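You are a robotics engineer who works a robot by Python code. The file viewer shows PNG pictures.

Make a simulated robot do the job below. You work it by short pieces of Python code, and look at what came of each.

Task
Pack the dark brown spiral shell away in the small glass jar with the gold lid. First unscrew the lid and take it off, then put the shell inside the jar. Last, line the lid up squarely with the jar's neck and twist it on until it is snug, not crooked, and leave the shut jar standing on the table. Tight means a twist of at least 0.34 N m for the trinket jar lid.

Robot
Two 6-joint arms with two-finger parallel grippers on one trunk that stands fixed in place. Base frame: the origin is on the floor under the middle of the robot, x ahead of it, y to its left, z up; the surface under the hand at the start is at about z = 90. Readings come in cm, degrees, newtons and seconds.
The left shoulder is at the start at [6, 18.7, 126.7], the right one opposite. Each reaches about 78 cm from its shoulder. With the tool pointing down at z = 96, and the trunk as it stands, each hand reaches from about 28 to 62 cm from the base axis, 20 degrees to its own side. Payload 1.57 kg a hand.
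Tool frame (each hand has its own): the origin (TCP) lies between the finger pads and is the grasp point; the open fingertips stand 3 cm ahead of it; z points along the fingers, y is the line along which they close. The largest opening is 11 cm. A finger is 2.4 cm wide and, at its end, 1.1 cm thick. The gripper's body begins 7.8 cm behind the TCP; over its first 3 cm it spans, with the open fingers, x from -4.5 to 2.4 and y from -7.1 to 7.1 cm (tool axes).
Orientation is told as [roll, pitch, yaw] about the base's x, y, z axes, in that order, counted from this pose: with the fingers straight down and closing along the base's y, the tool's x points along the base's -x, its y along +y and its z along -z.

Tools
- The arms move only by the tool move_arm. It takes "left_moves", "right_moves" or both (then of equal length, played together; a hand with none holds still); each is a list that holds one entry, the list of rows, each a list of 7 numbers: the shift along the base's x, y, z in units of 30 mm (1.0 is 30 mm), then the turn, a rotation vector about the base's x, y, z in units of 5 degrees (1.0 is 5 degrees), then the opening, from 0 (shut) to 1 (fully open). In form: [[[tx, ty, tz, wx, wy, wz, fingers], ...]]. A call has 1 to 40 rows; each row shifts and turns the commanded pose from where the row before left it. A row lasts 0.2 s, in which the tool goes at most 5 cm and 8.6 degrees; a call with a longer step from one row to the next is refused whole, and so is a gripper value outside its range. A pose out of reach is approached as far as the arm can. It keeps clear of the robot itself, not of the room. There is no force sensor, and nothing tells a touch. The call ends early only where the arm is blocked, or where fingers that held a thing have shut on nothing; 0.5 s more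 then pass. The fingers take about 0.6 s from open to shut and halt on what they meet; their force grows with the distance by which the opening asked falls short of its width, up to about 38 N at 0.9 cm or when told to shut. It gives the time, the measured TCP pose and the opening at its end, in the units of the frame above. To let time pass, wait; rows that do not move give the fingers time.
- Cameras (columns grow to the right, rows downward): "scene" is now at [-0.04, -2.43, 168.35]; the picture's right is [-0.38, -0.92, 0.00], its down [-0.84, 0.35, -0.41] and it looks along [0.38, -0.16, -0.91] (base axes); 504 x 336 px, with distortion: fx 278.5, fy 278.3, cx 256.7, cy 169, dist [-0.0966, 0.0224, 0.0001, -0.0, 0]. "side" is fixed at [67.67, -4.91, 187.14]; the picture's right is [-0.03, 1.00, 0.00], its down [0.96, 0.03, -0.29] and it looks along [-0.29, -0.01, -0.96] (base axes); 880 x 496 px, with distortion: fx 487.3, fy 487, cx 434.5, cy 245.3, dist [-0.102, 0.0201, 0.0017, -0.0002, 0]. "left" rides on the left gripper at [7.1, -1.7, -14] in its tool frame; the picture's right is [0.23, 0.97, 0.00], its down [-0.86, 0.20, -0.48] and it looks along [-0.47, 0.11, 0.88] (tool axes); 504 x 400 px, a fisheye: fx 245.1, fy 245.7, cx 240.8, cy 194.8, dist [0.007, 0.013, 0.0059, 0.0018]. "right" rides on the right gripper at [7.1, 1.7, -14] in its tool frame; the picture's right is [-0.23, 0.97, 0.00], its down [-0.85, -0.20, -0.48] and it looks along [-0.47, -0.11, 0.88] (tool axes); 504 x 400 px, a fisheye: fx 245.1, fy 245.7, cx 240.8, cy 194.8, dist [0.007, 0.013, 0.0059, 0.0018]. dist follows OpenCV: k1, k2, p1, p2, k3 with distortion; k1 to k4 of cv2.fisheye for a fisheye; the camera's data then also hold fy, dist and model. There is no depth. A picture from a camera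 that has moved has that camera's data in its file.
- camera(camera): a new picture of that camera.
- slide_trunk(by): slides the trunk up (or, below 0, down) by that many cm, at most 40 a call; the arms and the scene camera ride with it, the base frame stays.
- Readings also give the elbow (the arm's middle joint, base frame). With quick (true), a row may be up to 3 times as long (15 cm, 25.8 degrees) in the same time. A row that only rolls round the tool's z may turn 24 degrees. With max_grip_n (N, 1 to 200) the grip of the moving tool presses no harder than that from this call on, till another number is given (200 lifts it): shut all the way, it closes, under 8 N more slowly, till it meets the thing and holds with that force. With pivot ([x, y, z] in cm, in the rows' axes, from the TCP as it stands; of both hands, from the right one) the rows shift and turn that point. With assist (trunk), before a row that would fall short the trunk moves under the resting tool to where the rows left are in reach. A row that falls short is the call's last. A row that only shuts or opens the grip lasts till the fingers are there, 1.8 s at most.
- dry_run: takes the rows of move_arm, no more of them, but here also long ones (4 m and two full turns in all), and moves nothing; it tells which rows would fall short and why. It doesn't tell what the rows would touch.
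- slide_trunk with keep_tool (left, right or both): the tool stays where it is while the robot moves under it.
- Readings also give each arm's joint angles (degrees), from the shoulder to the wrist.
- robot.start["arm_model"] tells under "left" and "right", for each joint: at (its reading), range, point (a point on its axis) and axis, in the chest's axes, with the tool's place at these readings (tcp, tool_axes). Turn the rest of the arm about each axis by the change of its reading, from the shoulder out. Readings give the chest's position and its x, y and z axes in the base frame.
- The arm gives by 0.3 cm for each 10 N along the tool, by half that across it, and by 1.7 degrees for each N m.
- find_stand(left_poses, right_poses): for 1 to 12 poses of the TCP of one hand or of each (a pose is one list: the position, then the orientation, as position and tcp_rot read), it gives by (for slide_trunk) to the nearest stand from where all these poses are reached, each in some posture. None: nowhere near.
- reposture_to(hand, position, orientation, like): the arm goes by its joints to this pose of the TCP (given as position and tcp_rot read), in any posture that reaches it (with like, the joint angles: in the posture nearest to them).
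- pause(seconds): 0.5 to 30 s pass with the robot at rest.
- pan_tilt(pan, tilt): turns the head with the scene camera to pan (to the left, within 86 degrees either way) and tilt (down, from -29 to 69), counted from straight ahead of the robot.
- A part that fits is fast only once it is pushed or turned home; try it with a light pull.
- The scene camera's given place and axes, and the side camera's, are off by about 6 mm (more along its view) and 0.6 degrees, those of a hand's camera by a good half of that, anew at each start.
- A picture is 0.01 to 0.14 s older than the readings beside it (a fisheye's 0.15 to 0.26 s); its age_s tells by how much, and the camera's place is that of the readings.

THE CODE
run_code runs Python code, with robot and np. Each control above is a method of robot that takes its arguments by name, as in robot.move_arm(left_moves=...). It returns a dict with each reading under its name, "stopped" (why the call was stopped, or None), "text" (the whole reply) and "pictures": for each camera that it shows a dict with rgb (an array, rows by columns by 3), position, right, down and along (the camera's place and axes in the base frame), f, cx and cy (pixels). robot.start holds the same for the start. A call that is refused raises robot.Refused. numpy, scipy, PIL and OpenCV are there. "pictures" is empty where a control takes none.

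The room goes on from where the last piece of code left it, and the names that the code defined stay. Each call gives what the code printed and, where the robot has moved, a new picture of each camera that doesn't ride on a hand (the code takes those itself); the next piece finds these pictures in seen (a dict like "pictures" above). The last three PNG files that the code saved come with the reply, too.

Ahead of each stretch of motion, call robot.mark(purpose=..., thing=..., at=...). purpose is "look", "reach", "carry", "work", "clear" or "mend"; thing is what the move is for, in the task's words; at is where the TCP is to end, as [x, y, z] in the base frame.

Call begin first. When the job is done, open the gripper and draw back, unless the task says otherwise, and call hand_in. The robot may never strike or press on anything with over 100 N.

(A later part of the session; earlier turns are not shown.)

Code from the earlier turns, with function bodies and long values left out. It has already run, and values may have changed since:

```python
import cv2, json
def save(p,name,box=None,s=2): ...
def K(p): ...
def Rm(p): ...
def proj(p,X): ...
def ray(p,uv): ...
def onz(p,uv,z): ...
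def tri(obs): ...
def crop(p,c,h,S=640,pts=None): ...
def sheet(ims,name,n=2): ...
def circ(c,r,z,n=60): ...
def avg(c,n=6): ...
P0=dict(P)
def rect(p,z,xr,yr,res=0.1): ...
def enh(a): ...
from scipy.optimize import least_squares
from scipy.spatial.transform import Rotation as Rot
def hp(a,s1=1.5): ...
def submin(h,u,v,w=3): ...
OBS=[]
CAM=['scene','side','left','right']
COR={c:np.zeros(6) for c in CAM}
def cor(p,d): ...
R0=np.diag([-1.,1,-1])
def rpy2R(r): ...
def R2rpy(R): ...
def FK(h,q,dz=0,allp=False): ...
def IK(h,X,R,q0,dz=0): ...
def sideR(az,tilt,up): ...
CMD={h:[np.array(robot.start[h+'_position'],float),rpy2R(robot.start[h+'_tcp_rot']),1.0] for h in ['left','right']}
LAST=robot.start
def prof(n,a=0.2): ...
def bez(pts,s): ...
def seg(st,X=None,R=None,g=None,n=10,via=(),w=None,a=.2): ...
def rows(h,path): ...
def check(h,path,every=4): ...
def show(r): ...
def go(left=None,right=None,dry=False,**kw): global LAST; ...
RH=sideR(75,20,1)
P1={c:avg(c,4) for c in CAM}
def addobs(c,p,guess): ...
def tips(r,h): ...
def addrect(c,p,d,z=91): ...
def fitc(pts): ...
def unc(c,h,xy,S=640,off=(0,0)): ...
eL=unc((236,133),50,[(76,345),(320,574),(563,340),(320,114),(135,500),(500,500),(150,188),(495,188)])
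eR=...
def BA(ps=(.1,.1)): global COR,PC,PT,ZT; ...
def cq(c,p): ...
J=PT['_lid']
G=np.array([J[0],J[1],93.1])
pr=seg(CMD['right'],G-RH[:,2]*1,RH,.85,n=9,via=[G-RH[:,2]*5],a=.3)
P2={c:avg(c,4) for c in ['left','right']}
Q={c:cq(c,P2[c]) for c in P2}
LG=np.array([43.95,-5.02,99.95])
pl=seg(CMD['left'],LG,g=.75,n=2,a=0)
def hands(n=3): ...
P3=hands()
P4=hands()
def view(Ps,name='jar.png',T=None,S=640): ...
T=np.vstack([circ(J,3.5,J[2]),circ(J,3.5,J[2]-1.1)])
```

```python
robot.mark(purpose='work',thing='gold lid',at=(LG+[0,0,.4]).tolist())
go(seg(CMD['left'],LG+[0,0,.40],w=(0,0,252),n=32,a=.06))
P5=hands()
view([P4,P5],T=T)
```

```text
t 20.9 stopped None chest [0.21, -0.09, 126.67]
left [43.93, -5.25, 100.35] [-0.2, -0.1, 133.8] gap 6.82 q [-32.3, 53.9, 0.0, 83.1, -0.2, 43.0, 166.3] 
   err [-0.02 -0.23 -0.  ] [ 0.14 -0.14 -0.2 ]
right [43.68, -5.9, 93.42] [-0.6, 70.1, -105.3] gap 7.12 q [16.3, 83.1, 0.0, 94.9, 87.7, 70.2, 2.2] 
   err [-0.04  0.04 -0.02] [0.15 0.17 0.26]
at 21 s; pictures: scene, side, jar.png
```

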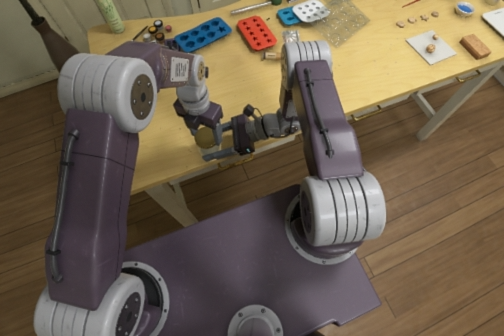

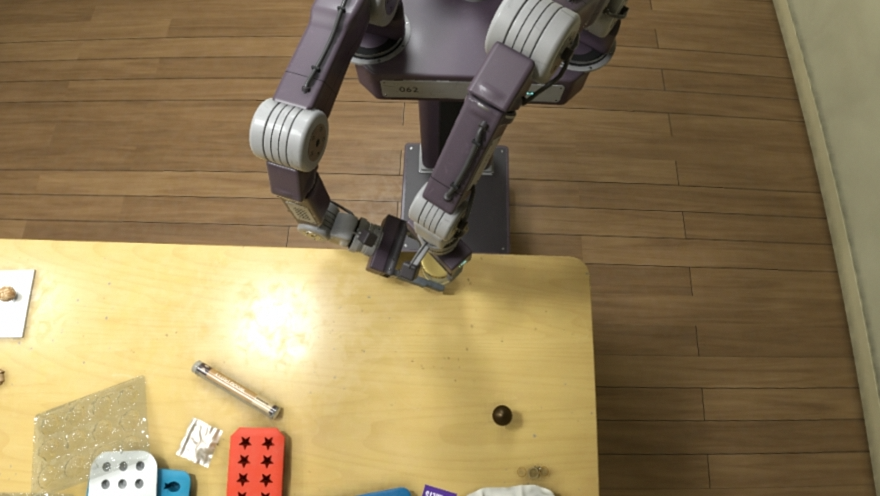

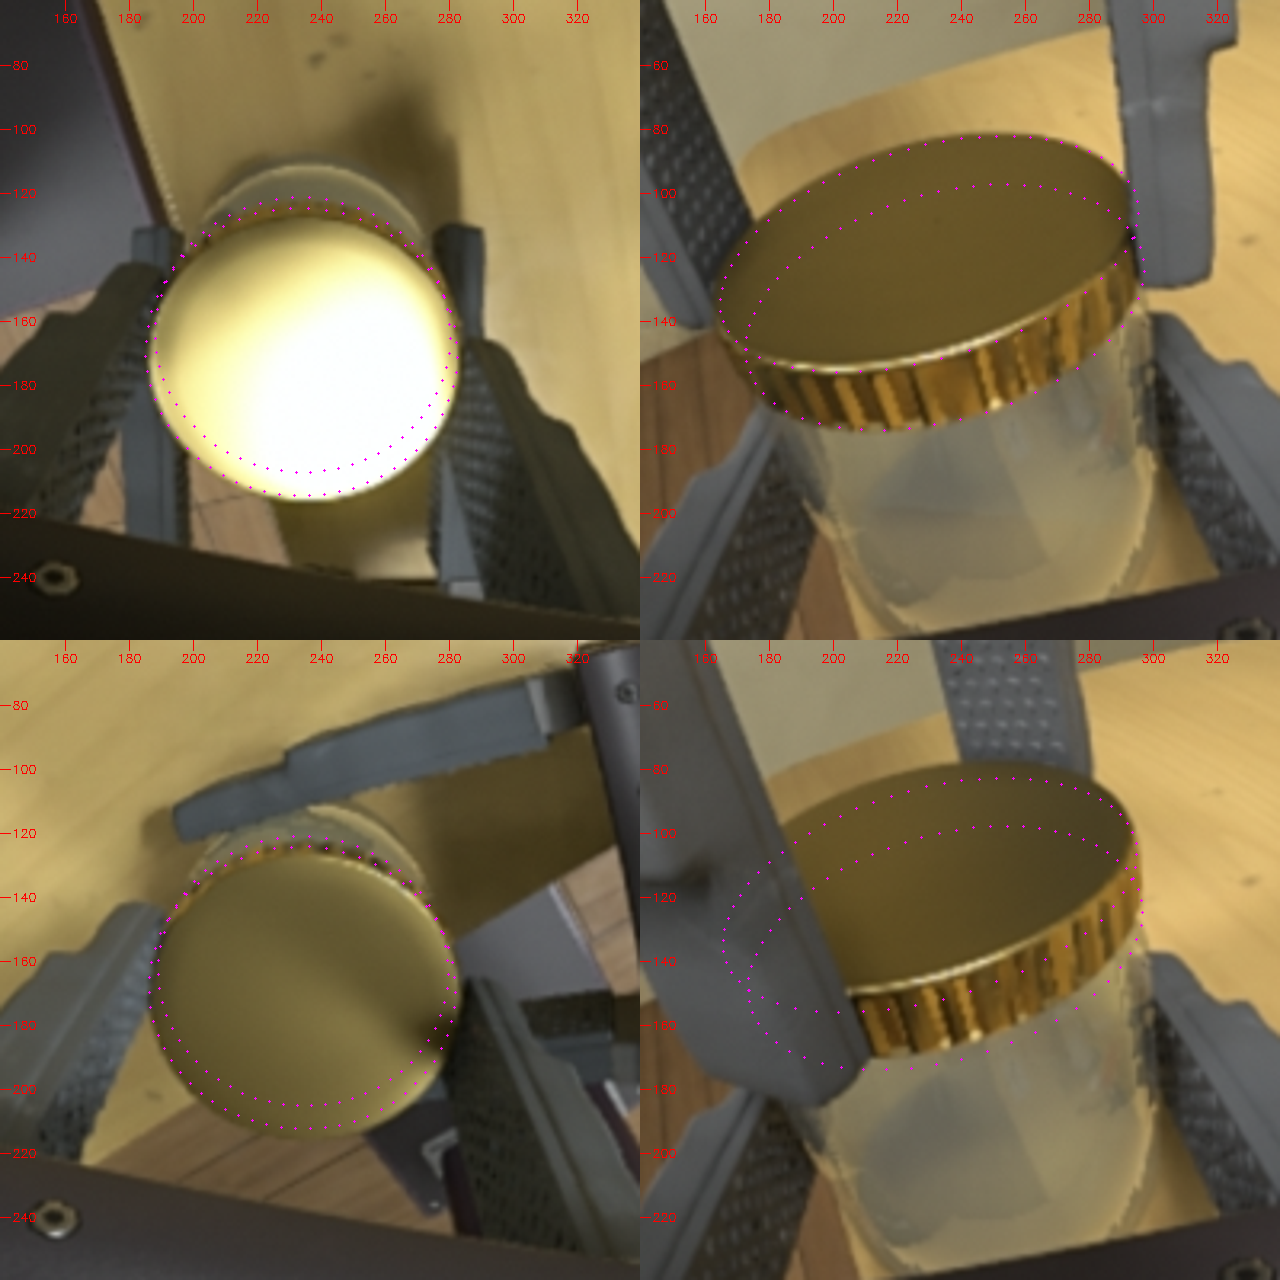

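```python
UNS=LAST
robot.mark(purpose='work',thing='gold lid',at=(LG+[0,0,1.0]).tolist())
go(seg(CMD['left'],LG+[0,0,1.0],n=2,a=0))
P6=hands()
view([P5,P6],T=T)
```

```text
t 21.7 stopped None chest [0.2, -0.08, 126.67]
left [43.91, -5.06, 100.87] [0.0, -0.2, 134.1] gap 6.82 q [-32.2, 53.1, 0.0, 83.1, -0.1, 43.9, 166.6] 
   err [-0.04 -0.04 -0.08] [0.07 0.07 0.1 ]
right [43.59, -5.93, 93.53] [-0.6, 69.9, -105.4] gap 7.12 q [16.2, 83.1, 0.0, 94.9, 87.9, 70.1, 2.3] 
   err [-0.13  0.01  0.09] [-0.04  0.22  0.16]
at 22 s; pictures: scene, side, jar.png
```

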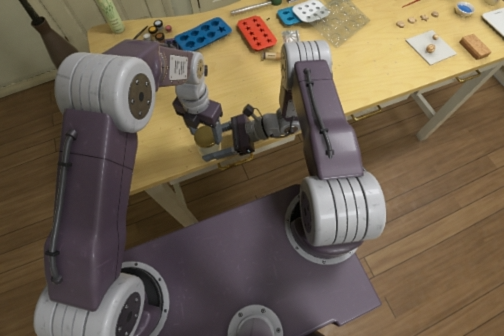

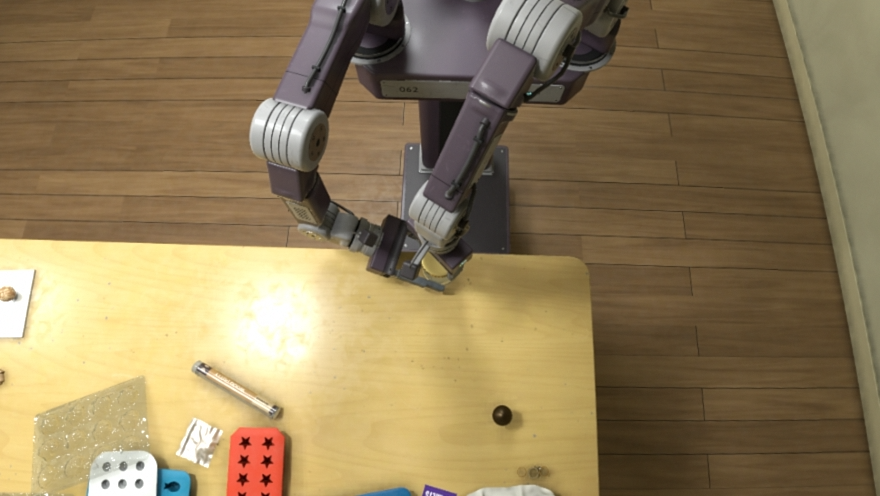

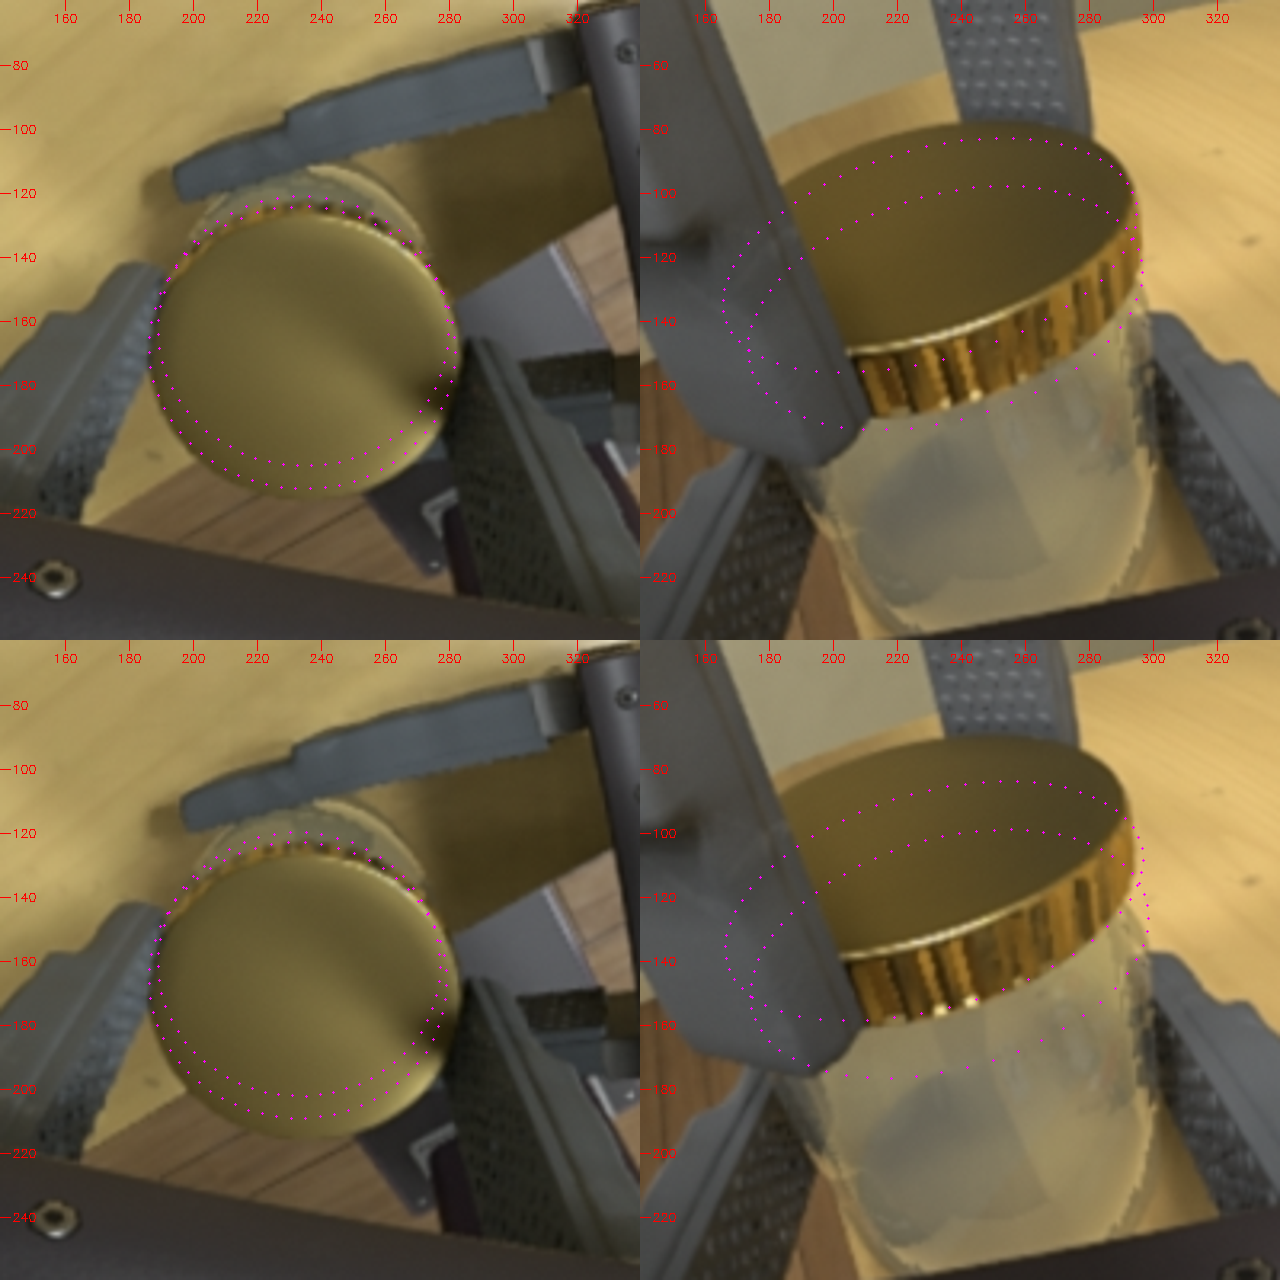

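```python
LP=np.array([48.5,8.5,93.25])
pl=seg(CMD['left'],LP,w=(0,0,-64),n=14,via=[(43.95,-5.02,106.5),(48.5,8.5,105),(48.5,8.5,98)],a=.25)
for p in pl: print(p[0].round(1),np.linalg.norm(p[0][:2]-J[:2]).round(1))
robot.mark(purpose='carry',thing='gold lid',at=LP.tolist())
go(pl)
P7=hands()
save(P7['left'],'l.png');save(P7['right'],'r.png')
```

```text
[ 44.   -5.  101.2] 0.0
[ 44.   -4.8 102. ] 0.2
[ 44.3  -4.  103. ] 1.1
[ 44.9  -2.2 103.8] 2.9
[ 45.6  -0.1 104. ] 5.2
[ 46.4   2.2 103.6] 7.6
[ 47.1   4.3 102.6] 9.8
[ 47.7   6.  101.3] 11.6
[48.1  7.3 99.6] 13.0
[48.3  8.  97.7] 13.8
[48.5  8.4 95.7] 14.2
[48.5  8.5 94.3] 14.3
[48.5  8.5 93.5] 14.3
[48.5  8.5 93.2] 14.3
t 24.8 stopped None chest [0.15, -0.0, 126.51]
left [48.58, 8.55, 93.27] [-0.1, -0.1, 70.0] gap 6.82 q [-13.5, 62.7, 0.0, 84.1, 0.0, 33.0, 83.5] 
   err [0.08 0.05 0.02] [-0.03 -0.09 -0.  ]
right [43.55, -5.88, 93.54] [-0.5, 69.9, -105.4] gap 7.12 q [16.2, 83.1, 0.0, 94.9, 87.8, 70.1, 2.3] 
   err [-0.17  0.06  0.1 ] [-0.05  0.19  0.07]
at 25 s; pictures: scene, side, l.png, r.png
```

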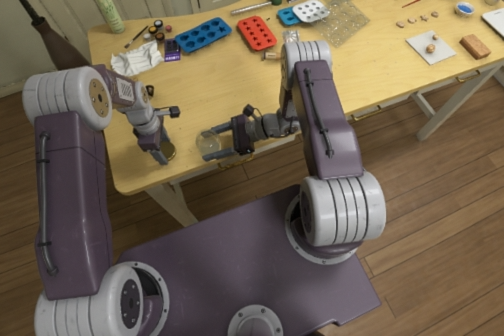

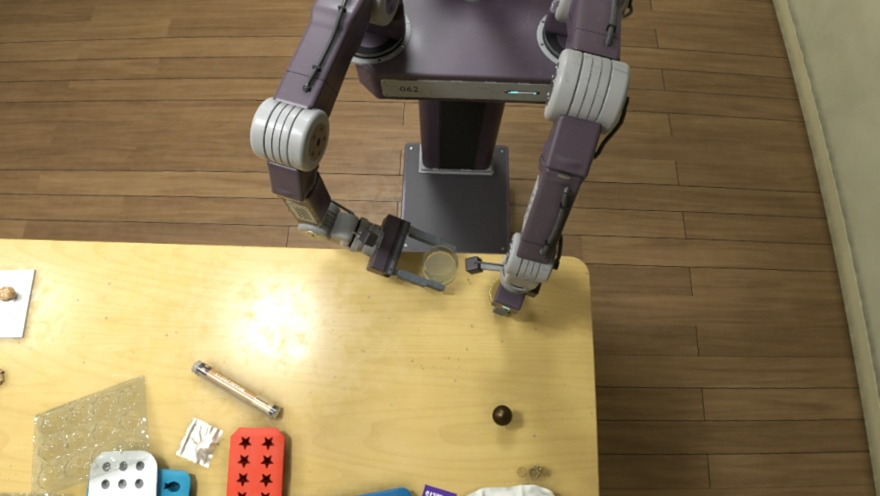

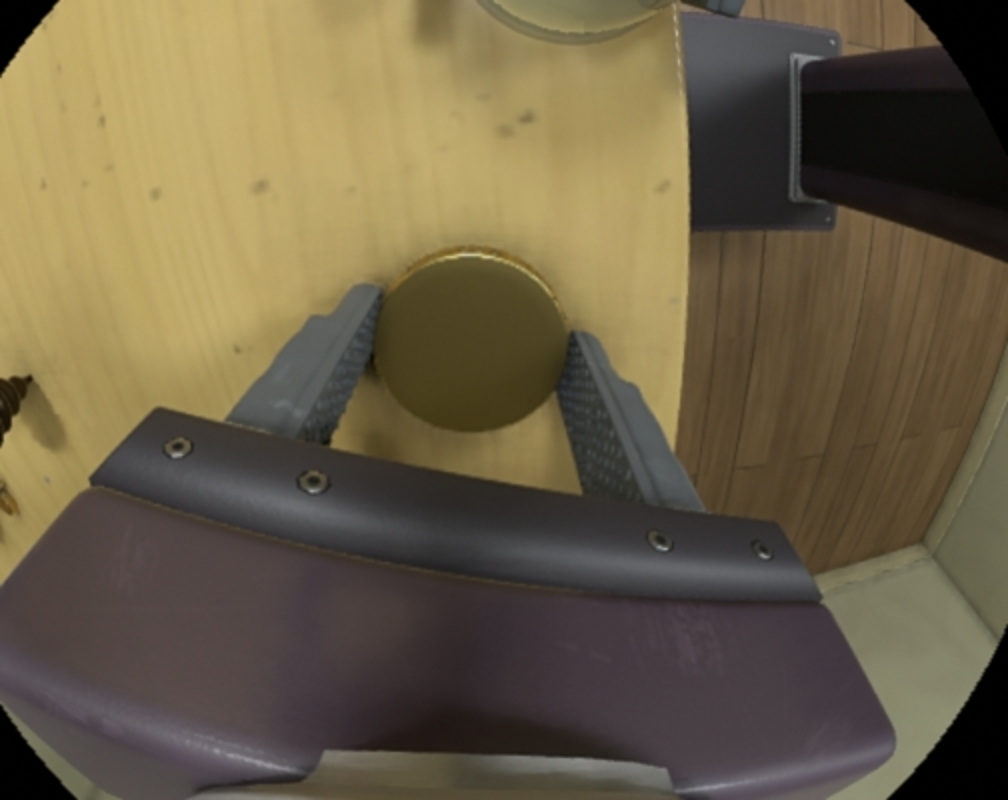

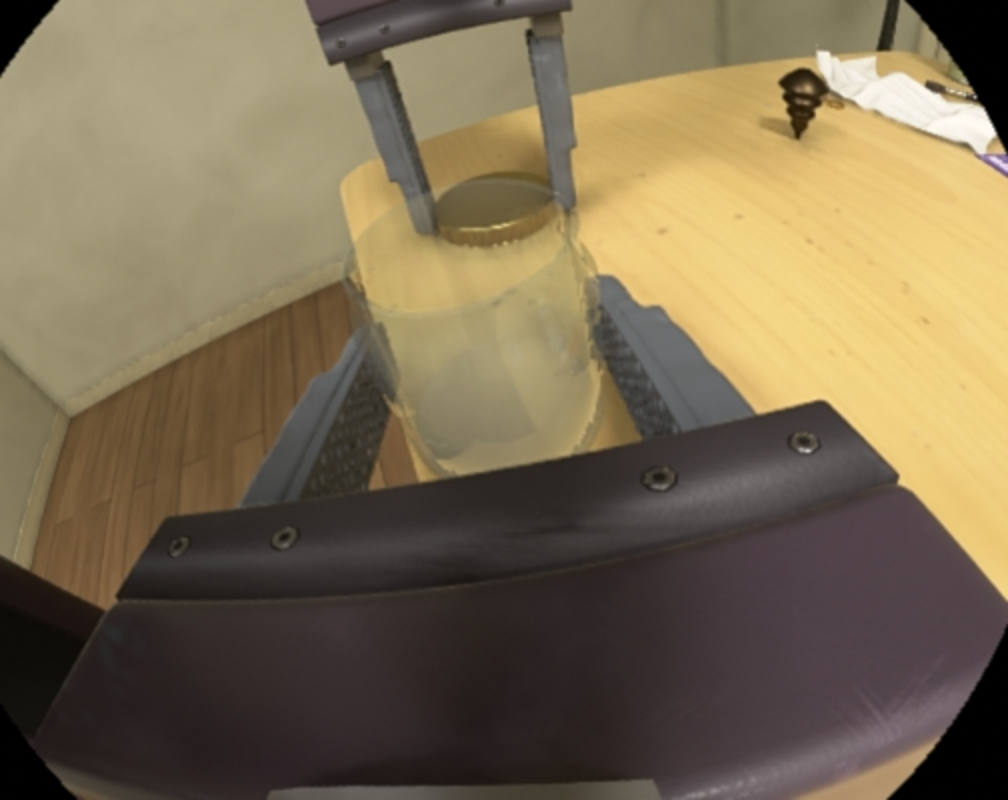

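```python
def auto(c,p,names):
    q=cq(c,p); h=hp(rect(q,ZT,(35,85),(-35,30)))
    for n in names:
        u,v=submin(h,(PT[n][1]+35)*10,(PT[n][0]-35)*10,w=4)
        X=[35+v*.1,-35+u*.1,ZT]; print(c,n,(X-PT[n]).round(2)); OBS.append((c,p,n,proj(q,X)[0]))
auto('left',P7['left'],'CDGIL'); auto('right',P7['right'],'CDGL')
BA()
sheet([crop(P7['right'],(236,130),75),crop(P7['right'],(401,52),25),crop(seen['side'],(440,264),30),crop(P7['left'],(25,200),25)],'jar.png')
```

```text
left C [ 0.   -0.17 -0.  ]
left D [ 0.02 -0.16 -0.  ]
left G [ 0.02 -0.14  0.  ]
left I [ 0.01 -0.17 -0.  ]
code5:14: RuntimeWarning: invalid value encountered in scalar divide
  du=(h[v,u-1]-h[v,u+1])/(2*(h[v,u-1]+h[v,u+1]-2*h[v,u])); dv=(h[v-1,u]-h[v+1,u])/(2*(h[v-1,u]+h[v+1,u]-2*h[v,u]))
left L [nan nan  0.]
right C [-0.08  0.07 -0.  ]
right D [-0.04  0.15 -0.  ]
right G [-0.07  0.05  0.  ]
right L [-0.11  0.02  0.  ]
Traceback (most recent call last):
  File "code20", line 8, in <module>
    BA()
    ~~^^
  File "code13", line 35, in BA
    s=least_squares(f,x0); x=s.x
ValueError: Initial guess is outside of provided bounds
at 25 s; pictures: none, as the robot has not moved
```

```python
OBS=[o for o in OBS if np.all(np.isfinite(o[3]))]
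BA()
P7['side']=avg('side',6)
sheet([crop(P7['right'],(236,130),75),crop(P7['right'],(401,52),25),crop(P7['side'],(440,264),30),crop(P7['left'],(25,200),25)],'jar.png')
```

```text
cost 19.982365375072355 108 ZT 90.21988000981563 0.1490944722878375
scene [ 0.14  0.05  0.71 -0.02 -0.05 -0.16]
side [-0.22 -0.02 -0.94  0.29  0.07 -0.01]
left [ 0.35  0.36  0.34  0.21 -0.23  0.02]
right [-0.24  0.3   0.65  0.38  0.08  0.17]
[[ 0.01  0.    0.01 -0.   -0.   -0.01]
 [-0.01 -0.   -0.02  0.01  0.   -0.  ]
 [-0.    0.01 -0.03 -0.01  0.01 -0.01]
 [ 0.03  0.05  0.09  0.05  0.05  0.01]
 [ 0.04 -0.01  0.03  0.02 -0.04  0.02]
 [-0.12  0.01 -0.04 -0.01 -0.    0.01]
 [ 0.02  0.06  0.02  0.02 -0.01 -0.  ]
 [ 0.05 -0.01 -0.    0.02 -0.03  0.01]]
C [55.25  1.76 90.22] [0.07 0.07 0.15]
_lid [43.95 -5.05 97.99] [0.08 0.07 0.15]
at 25 s; pictures: jar.png
```

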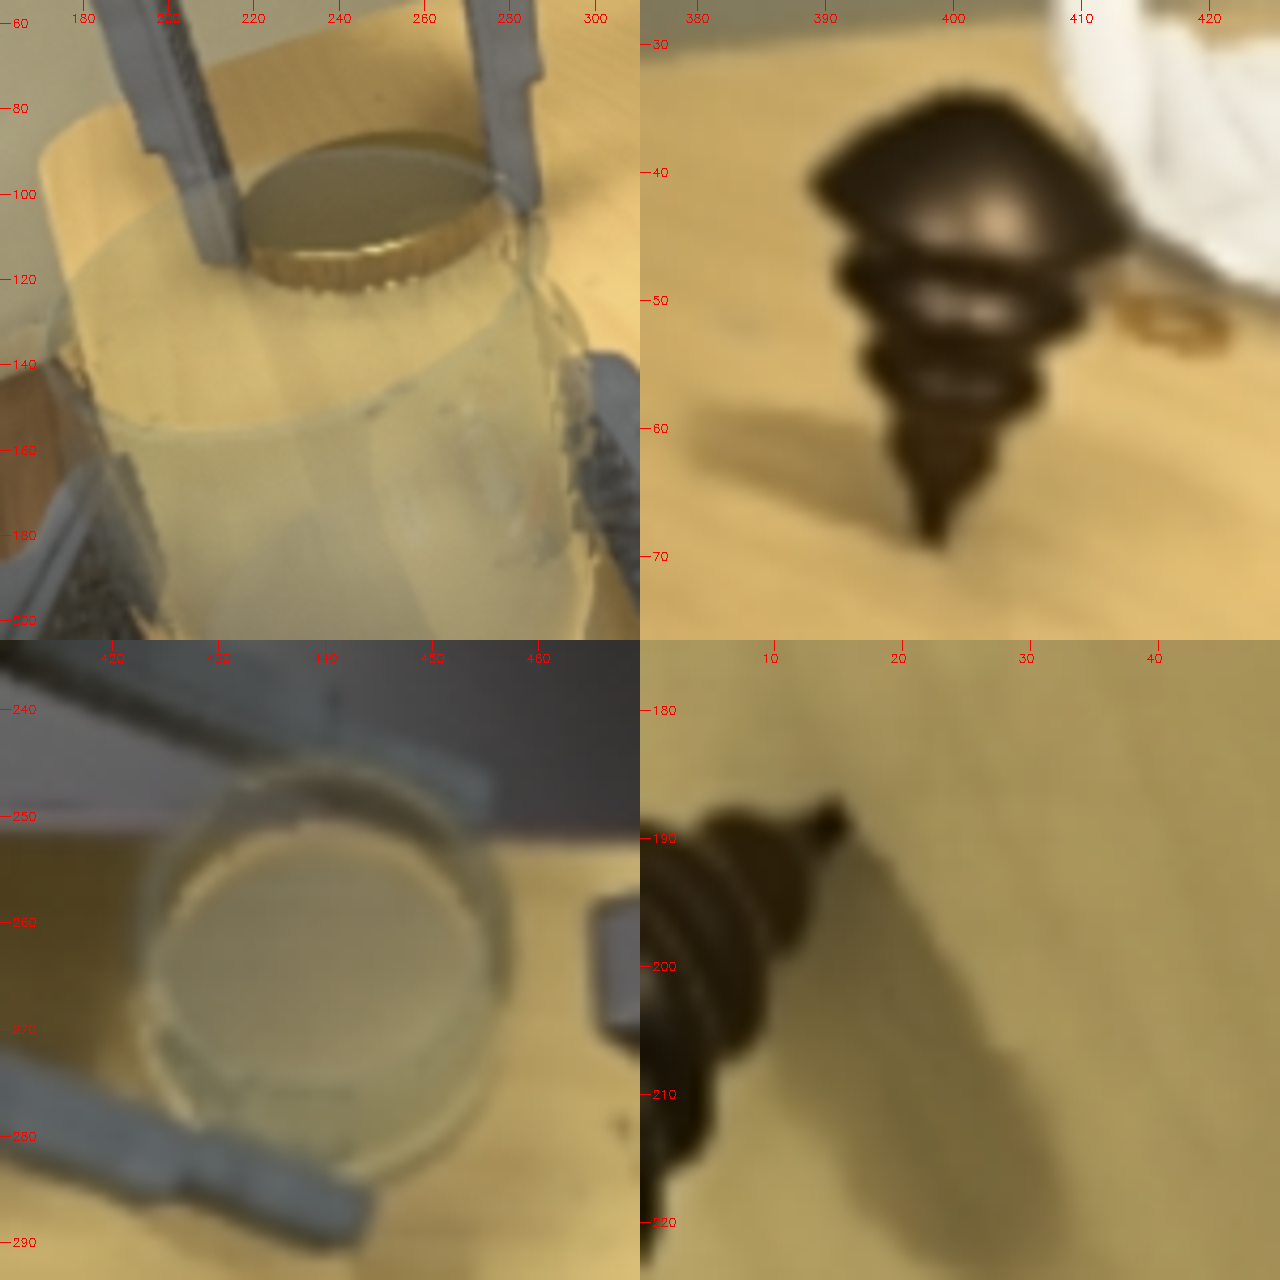

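```python
qR=cq('right',P7['right']);J=PT['_lid']
tip,e=tri([(cq('scene',P0['scene']),(152.3,96.4)),(cq('left',P0['left']),(190.5,215.5)),(cq('right',P1['right']),(377.8,73.2)),(qR,(398.3,69.2)),(cq('left',P7['left']),(15.5,187.8))]);print(tip,e)
ctr,e=tri([(cq('side',P0['side']),(501.7,415)),(qR,(401.5,42.9)),(cq('right',P1['right']),(379.6,51.2))]);print(ctr,e)
def onv(p,uv,X):
    n=X-p['position'];n[2]=0;n/=np.linalg.norm(n);d=ray(p,uv);Y=p['position']+d*((X-p['position'])@n)/(d@n)
    return round(float((Y-X)@[n[1],-n[0],0]),2),round(float(Y[2]-ZT),2)
for uv in [(388.5,41),(414.5,44.8),(401.5,33.5),(390.7,48),(410.5,51.5),(392.5,55),(407.2,57.5),(394.7,61),(403.5,62)]: print(uv,onv(qR,uv,ctr))
eM=unc((236,130),75,[(50,335),(90,250),(160,200),(300,152),(400,147),(480,165),(527,225),(500,325),(400,395),(300,425),(200,432),(110,420)])
for z in (97.5,97.8): print(z,fitc(onz(qR,eM,z)))
for tilt in [30,40,45,50,55,60]:
  for dz in [0,-8,-15]:
    R=sideR(-10,tilt,0);X=ctr-R[:,2]*2
    q,e=IK('left',X,R,[-10,70,0,40,0,20,0],dz);print(tilt,dz,q.round(0),round(e,2))
```

```text
[71.98941379  7.23583194 90.18311466] [array([0., 0.]), array([-0. ,  0.2]), array([-0.1, -0.2]), array([-0.2,  0.2]), array([-0.1, -0.1])]
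[72.10191     7.26301897 94.2732888 ] [array([ 0.1, -0.1]), array([-0.1,  0. ]), array([ 0.1, -0. ])]
(388.5, 41) (-1.87, 4.03)
(414.5, 44.8) (1.86, 4.12)
(401.5, 33.5) (-0.11, 5.42)
(390.7, 48) (-1.47, 3.03)
(410.5, 51.5) (1.42, 3.03)
(392.5, 55) (-1.12, 2.01)
(407.2, 57.5) (1.05, 2.04)
(394.7, 61) (-0.71, 1.14)
(403.5, 62) (0.6, 1.25)
97.5 (array([43.917489  , -4.38769958]), np.float64(3.333406350936739))
97.8 (array([43.84314224, -4.91464212]), np.float64(3.185288392350459))
30 0 [-10.  82.   0.  68.  -1. -30.   0.] 0.0
30 -8 [-10.  68.   0.  79.  -1. -26.   0.] 0.0
30 -15 [-10.  57.   0.  84.  -1. -20.   1.] 0.0
40 0 [-10.  79.   0.  62.  -1. -11.   1.] 0.0
40 -8 [-10.  66.   0.  71.  -2.  -7.   2.] 0.0
40 -15 [ -10.   56.    0.   74.  110.    0. -110.] 0.0
45 0 [-10.  79.   0.  57. -13.  -1.  13.] 0.0
45 -8 [-10.  66.   0.  65.   4.   3.  -4.] 0.0
45 -15 [-10.  57.   0.  67.   1.  11.  -2.] 0.0
50 0 [-10.  81.   0.  49.   1.  10.  -1.] 0.0
50 -8 [-10.  68.   0.  57.   1.  15.  -1.] 0.0
50 -15 [-10.  60.   0.  58.   1.  22.  -1.] 0.0
55 0 [-10.  85.   0.  36.   0.  24.  -1.] 0.0
55 -8 [-10.  72.   0.  45.   0.  28.  -1.] 0.0
55 -15 [-10.  65.   0.  45.   0.  36.  -1.] 0.0
60 0 [-10.  94.   0.  14.   0.  41.  -0.] 0.54
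60 -8 [-10.  82.   0.  21.   0.  47.  -0.] 0.0
60 -15 [-10.  78.   0.  14.   0.  58.  -0.] 0.09
at 25 s; pictures: none, as the robot has not moved
```

```python
RS=sideR(-10,54,0); SC=ctr.copy()
def sgrip(c): return c-RS[:,2]*2.1-RS[:,0]*0.15
SG=sgrip(SC); PRE=SG-RS[:,2]*5
st=[CMD['left'][0],CMD['left'][1],.78]
op=[st]
pl=seg(st,PRE,RS,.65,n=18,via=[LP+[0,0,9],PRE-RS[:,2]*8],a=.25)
# yaw first, tilt later, so that the wrist stays bent
for p,s in zip(pl,prof(18,.25)):
    p[1]=Rot.from_rotvec(np.radians(-36*s**1.7)*np.array([np.sin(np.radians(10)),np.cos(np.radians(10)),0])).as_matrix()@Rot.from_euler('z',70-80*(1-(1-s)**1.3),degrees=True).as_matrix()@R0
print(np.abs(pl[-1][1]-RS).max())
check('left',op+pl,2);go(op+pl,dry=True)
```

```text
2.220446049250313e-16
left n 19 max step 2.01 7.37
0 [48.5  8.5 93.2] [-13.  63.   0.  83.  -0.  34.  84.] 0.0
2 [48.5  8.5 94.1] [-13.  62.   0.  84.  -0.  35.  80.] 0.0
4 [49.2  8.5 96.5] [-13.  58.   0.  84.  -0.  36.  70.] 0.0
6 [51.4  8.5 99.6] [-13.  55.   0.  82.  -0.  39.  55.] 0.0
8 [ 54.7   8.5 101.7] [-12.  55.   0.  77.  -0.  39.  41.] 0.0
10 [ 58.5   8.5 103. ] [-11.  57.   0.  71.  -0.  38.  28.] 0.0
12 [ 62.4   8.4 103.1] [-10.  60.   0.  66.  -0.  34.  16.] 0.0
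14 [ 65.8   8.2 102.1] [-10.  64.   0.  63.   0.  25.   5.] 0.0
16 [ 67.6   8.  100.7] [-10.  67.   0.  63.   1.  16.   0.] 0.0
18 [ 68.1   8.  100.1] [-10.  68.   0.  63.   1.  12.  -1.] 0.0
every row is in reach
at 25 s; pictures: scene, side
```

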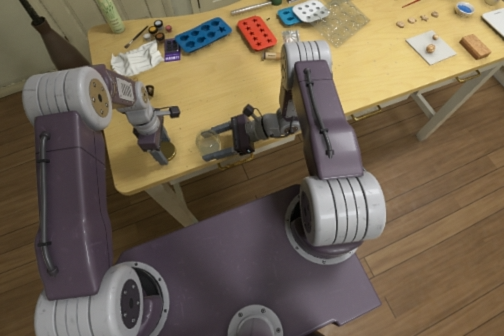

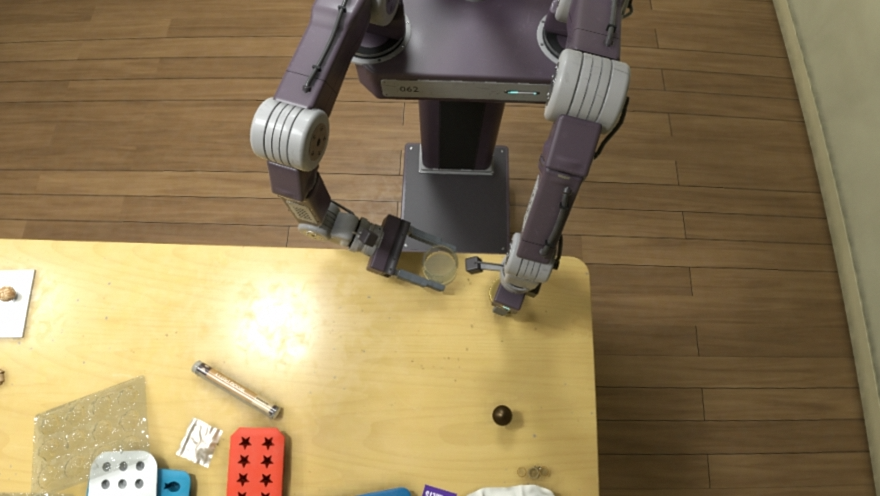

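```python
LIDP=LAST
robot.mark(purpose='clear',thing='gold lid',at=LP.tolist())
go(op)
robot.mark(purpose='reach',thing='dark brown spiral shell',at=SG.tolist())
go(pl)
P8=hands()
def shellpts(c): return np.vstack([circ(c,1.85,c[2],30),[[c[0],c[1],c[2]-4.07],[c[0],c[1],c[2]+1.35]]])
T=np.vstack([shellpts(SC),tips(LAST,'left'),circ(LP,3.5,ZT+1.15)])
sheet([crop(cq(c,P8[c]),cc,h,pts=proj(cq(c,P8[c]),T)) for c,cc,h in [('left',(240,150),70),('right',(390,50),50),('right',(245,105),50)]],'jar.png')
```

```text
t 25.6 stopped None chest [0.39, -0.03, 126.59]
left [48.47, 8.49, 93.16] [0.0, -0.1, 70.0] gap 8.53 q [-13.5, 62.7, 0.0, 84.2, 0.0, 32.9, 83.5] 
   err [-0.03 -0.01 -0.09] [-0. -0.  0.]
right [43.6, -5.9, 93.53] [-0.6, 69.9, -105.4] gap 7.12 q [16.2, 83.0, 0.0, 95.0, 87.9, 70.1, 2.2] 
   err [-0.12  0.04  0.09] [-0.04  0.22  0.16]
t 29.7 stopped None chest [0.4, -0.03, 126.59]
left [68.17, 7.89, 99.99] [-0.1, -35.8, -9.8] gap 7.25 q [-9.8, 68.0, 0.0, 64.4, 0.3, 11.7, -0.3] 
   err [ 0.06 -0.08 -0.12] [-0.05  0.21  0.14]
right [43.59, -5.89, 93.53] [-0.6, 69.9, -105.4] gap 7.12 q [16.2, 83.0, 0.0, 95.0, 87.9, 70.1, 2.1] 
   err [-0.13  0.05  0.09] [-0.04  0.22  0.16]
at 30 s; pictures: scene, side, jar.png
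```

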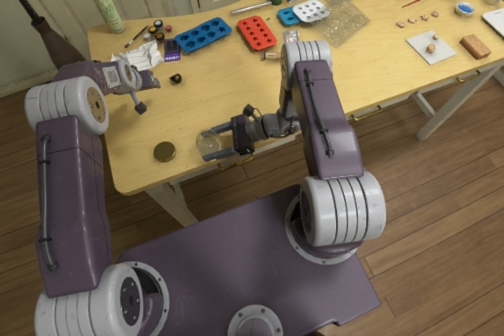

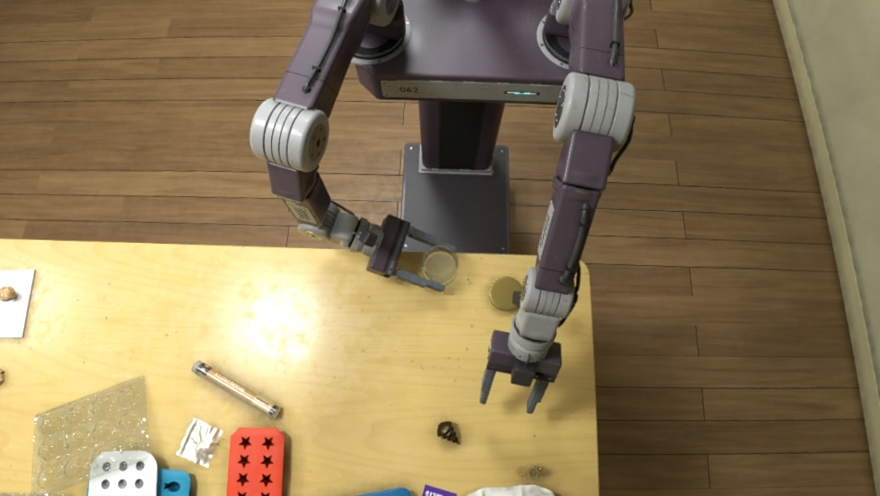

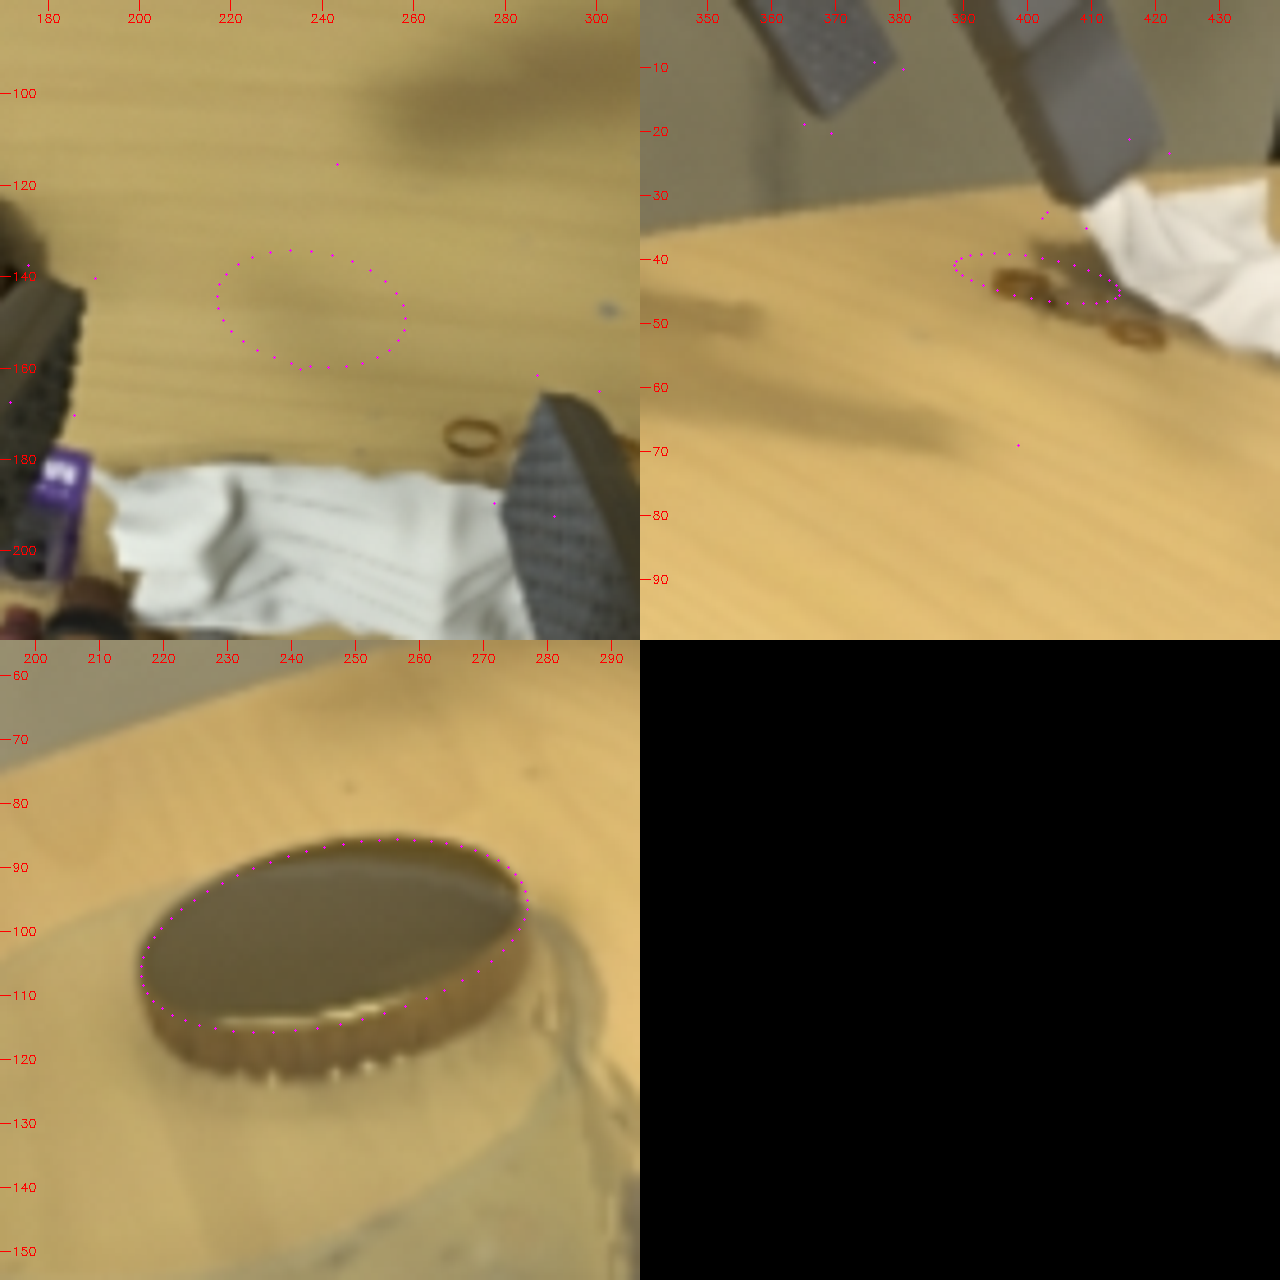

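```python
import time
def shell_side(p):
    a=np.asarray(p['rgb'],float).mean(2); m=np.zeros(a.shape,np.uint8); m[340:485,330:478]=a[340:485,330:478]<90
    n,l,st,c=cv2.connectedComponentsWithStats(m)
    if n<2: return None
    k=1+st[1:,4].argmax(); return c[k].round(1),st[k,4]
print(shell_side(seen['side']))
for i in range(5):
    r=robot.camera(camera='side');print(r.get('time'),shell_side(r['pictures']['side']));time.sleep(.4)
P9={c:avg(c,1) for c in CAM}
save(P9['left'],'l.png');save(P9['right'],'r.png');save(P9['side'],'s.png',box=(340,340,600,496),s=4)
```

```text
(array([448.5, 431.8]), np.int32(339))
None (array([448.4, 431.7]), np.int32(336))
None (array([448.4, 431.7]), np.int32(338))
None (array([448.5, 431.7]), np.int32(338))
None (array([448.5, 431.7]), np.int32(338))
None (array([448.5, 431.7]), np.int32(335))
at 30 s; pictures: l.png, r.png, s.png
```

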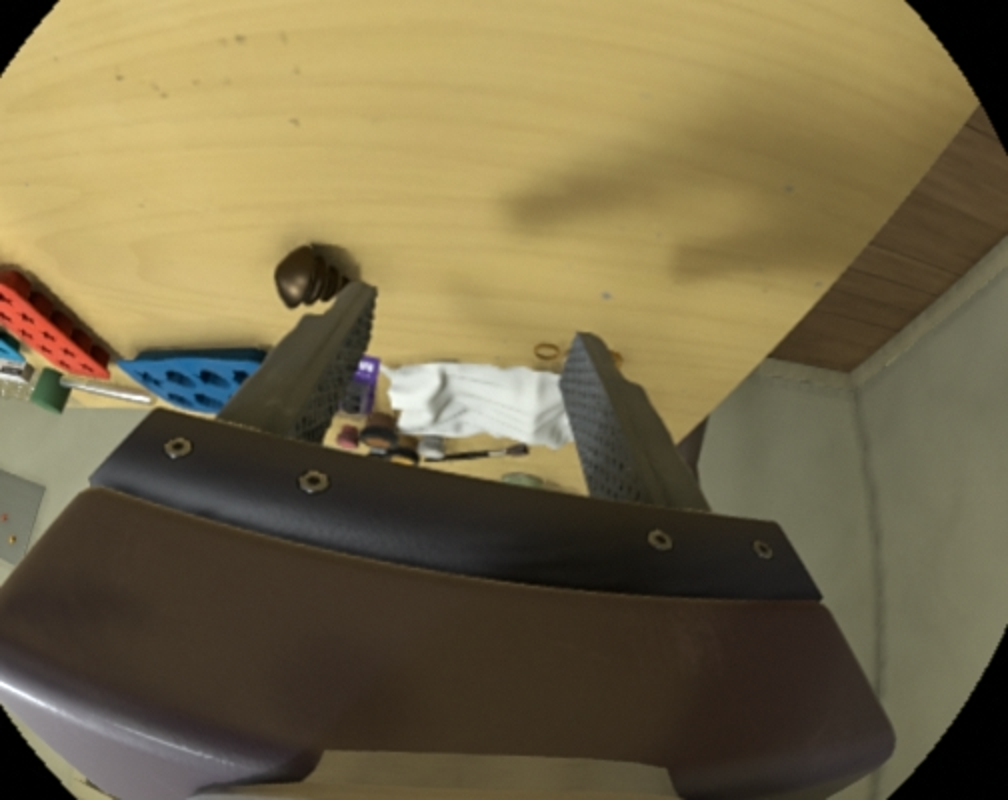

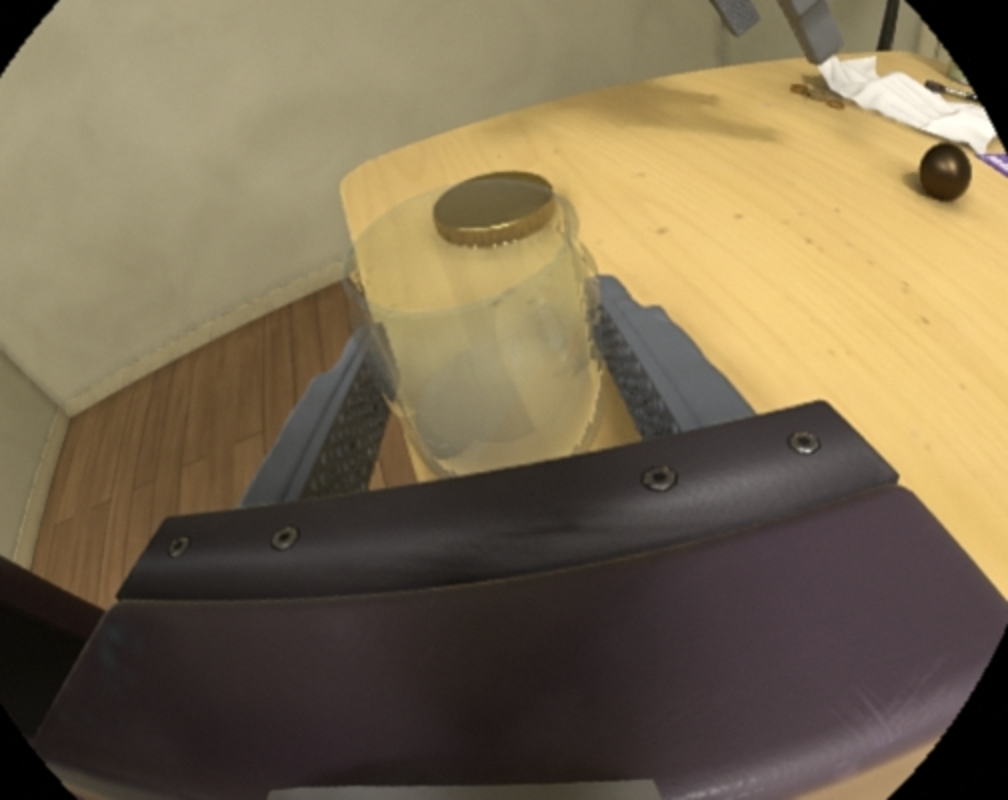

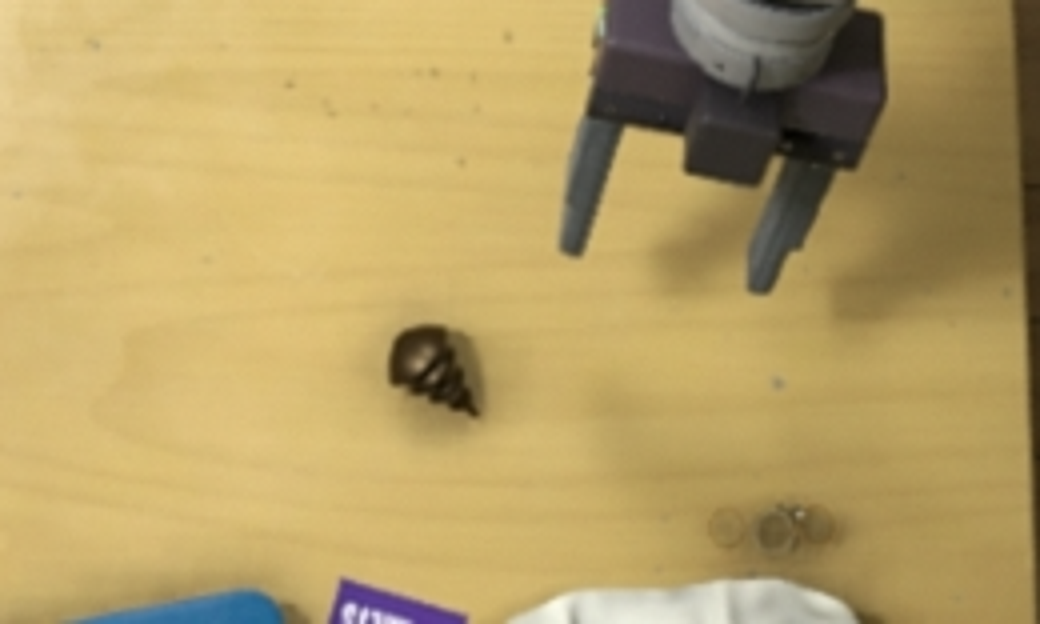

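```python
P9={c:avg(c,4) for c in CAM}
cc={'scene':((175,78),15),'side':((449,432),20),'left':((155,138),30),'right':((472,85),25)}
Q={c:cq(c,P9[c]) for c in CAM}
# convex outline model fitted to dark masks
prf=[(-1.35,.3),(-.7,1.25),(0,1.86),(1.05,1.45),(2.05,1.08),(2.9,.66),(4.07,.15)]
def shellm(x,n=24):
    a=np.array([np.cos(x[3])*np.cos(x[4]),np.sin(x[3])*np.cos(x[4]),-np.sin(x[4])]);u=np.cross(a,[0,0,1]);u/=np.linalg.norm(u);v=np.cross(a,u)
    t=np.linspace(0,2*np.pi,n,endpoint=False)
    return np.vstack([x[:3]+a*h+r*(np.outer(np.cos(t),u)+np.outer(np.sin(t),v)) for h,r in prf])
dirs=np.array([[np.cos(t),np.sin(t)] for t in np.linspace(0,2*np.pi,24,endpoint=False)])
sup={}
for c in ['scene','side','right']:
    (u,v),h=cc[c];a=cv2.resize(P9[c]['rgb'][v-h:v+h,u-h:u+h,0],None,fx=4,fy=4,interpolation=cv2.INTER_CUBIC)
    n,l,st,ce=cv2.connectedComponentsWithStats((a<0.55*np.median(a)).astype(np.uint8));k=1+st[1:,4].argmax()
    yy,xx=np.nonzero(l==k);pts=np.c_[(xx+.5)/4-.5+u-h,(yy+.5)/4-.5+v-h];sup[c]=(pts@dirs.T).max(0)
s=least_squares(lambda x:np.concatenate([(proj(Q[c],shellm(x,48))@dirs.T).max(0)-sup[c] for c in sup]),[74,-3,92,.8,.4],loss='soft_l1')
SX=s.x;print(SX[:3],np.degrees(SX[3:]),np.abs(s.fun).mean())
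sheet([crop(Q[c],*cc[c],pts=proj(Q[c],shellm(SX))) for c in CAM],'shell.png')
for dz in [-8,-12,-16]:
  for az in [-5,0,5,10]:
    for t in [33,37]:
        R=sideR(az,t,0);hf=np.array([np.cos(np.radians(az)),np.sin(np.radians(az)),0]);tp=SX[:3]+hf*1.9;tp[2]=91.5
        q,e=IK('left',tp-3*R[:,2],R,[-20,70,0,30,60,30,-60],dz);print(dz,az,t,q.round(0),round(e,2))
```

```text
[74.91197558 -3.1303967  91.82085482] [44.89463161 20.07319355] 0.5910181902323283
-8 -5 33 [-23.  88.   0.  32. 105. -15. -95.] 0.0
-8 -5 37 [ -22.   95.    0.   14.  144.  -23. -135.] 0.04
-8 0 33 [ -24.   96.    0.   15.  123.  -25. -112.] 0.0
-8 0 37 [ -24.   95.    0.   14.  135.  -27. -124.] 0.53
-8 5 33 [ -26.   97.    0.   14.  120.  -29. -106.] 0.69
-8 5 37 [ -25.   95.    0.   14.  130.  -30. -115.] 1.15
-8 10 33 [ -27.   97.    0.   14.  117.  -33. -100.] 1.47
-8 10 37 [ -26.   95.    0.   14.  126.  -33. -108.] 1.86
-12 -5 33 [-23.  80.   0.  41. 103. -15. -94.] 0.0
-12 -5 37 [ -22.   83.    0.   32.  135.  -20. -127.] 0.0
-12 0 33 [ -24.   83.    0.   34.  112.  -22. -100.] 0.0
-12 0 37 [ -24.   90.    0.   16.  140.  -30. -129.] 0.0
-12 5 33 [ -26.   92.    0.   14.  126.  -32. -113.] 0.06
-12 5 37 [ -25.   91.    0.   14.  135.  -34. -121.] 0.62
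-12 10 33 [ -27.   92.    0.   14.  123.  -36. -106.] 0.85
-12 10 37 [ -27.   91.    0.   14.  130.  -37. -114.] 1.34
-16 -5 33 [ -23.   74.    0.   45.  111.  -16. -102.] 0.0
-16 -5 37 [-22.  76.   0.  36. -41.  21.  50.] 0.0
-16 0 33 [ -24.   76.    0.   39.  115.  -23. -103.] 0.0
-16 0 37 [-24.  80.   0.  27. -42.  29.  54.] 0.0
-16 5 33 [ -26.   81.    0.   28.  122.  -31. -108.] 0.0
-16 5 37 [ -25.   86.    0.   14.  139.  -37. -126.] 0.33
-16 10 33 [ -28.   88.    0.   14.  127.  -39. -112.] 0.48
-16 10 37 [ -27.   87.    0.   14.  134.  -40. -119.] 1.04
at 30 s; pictures: shell.png
```

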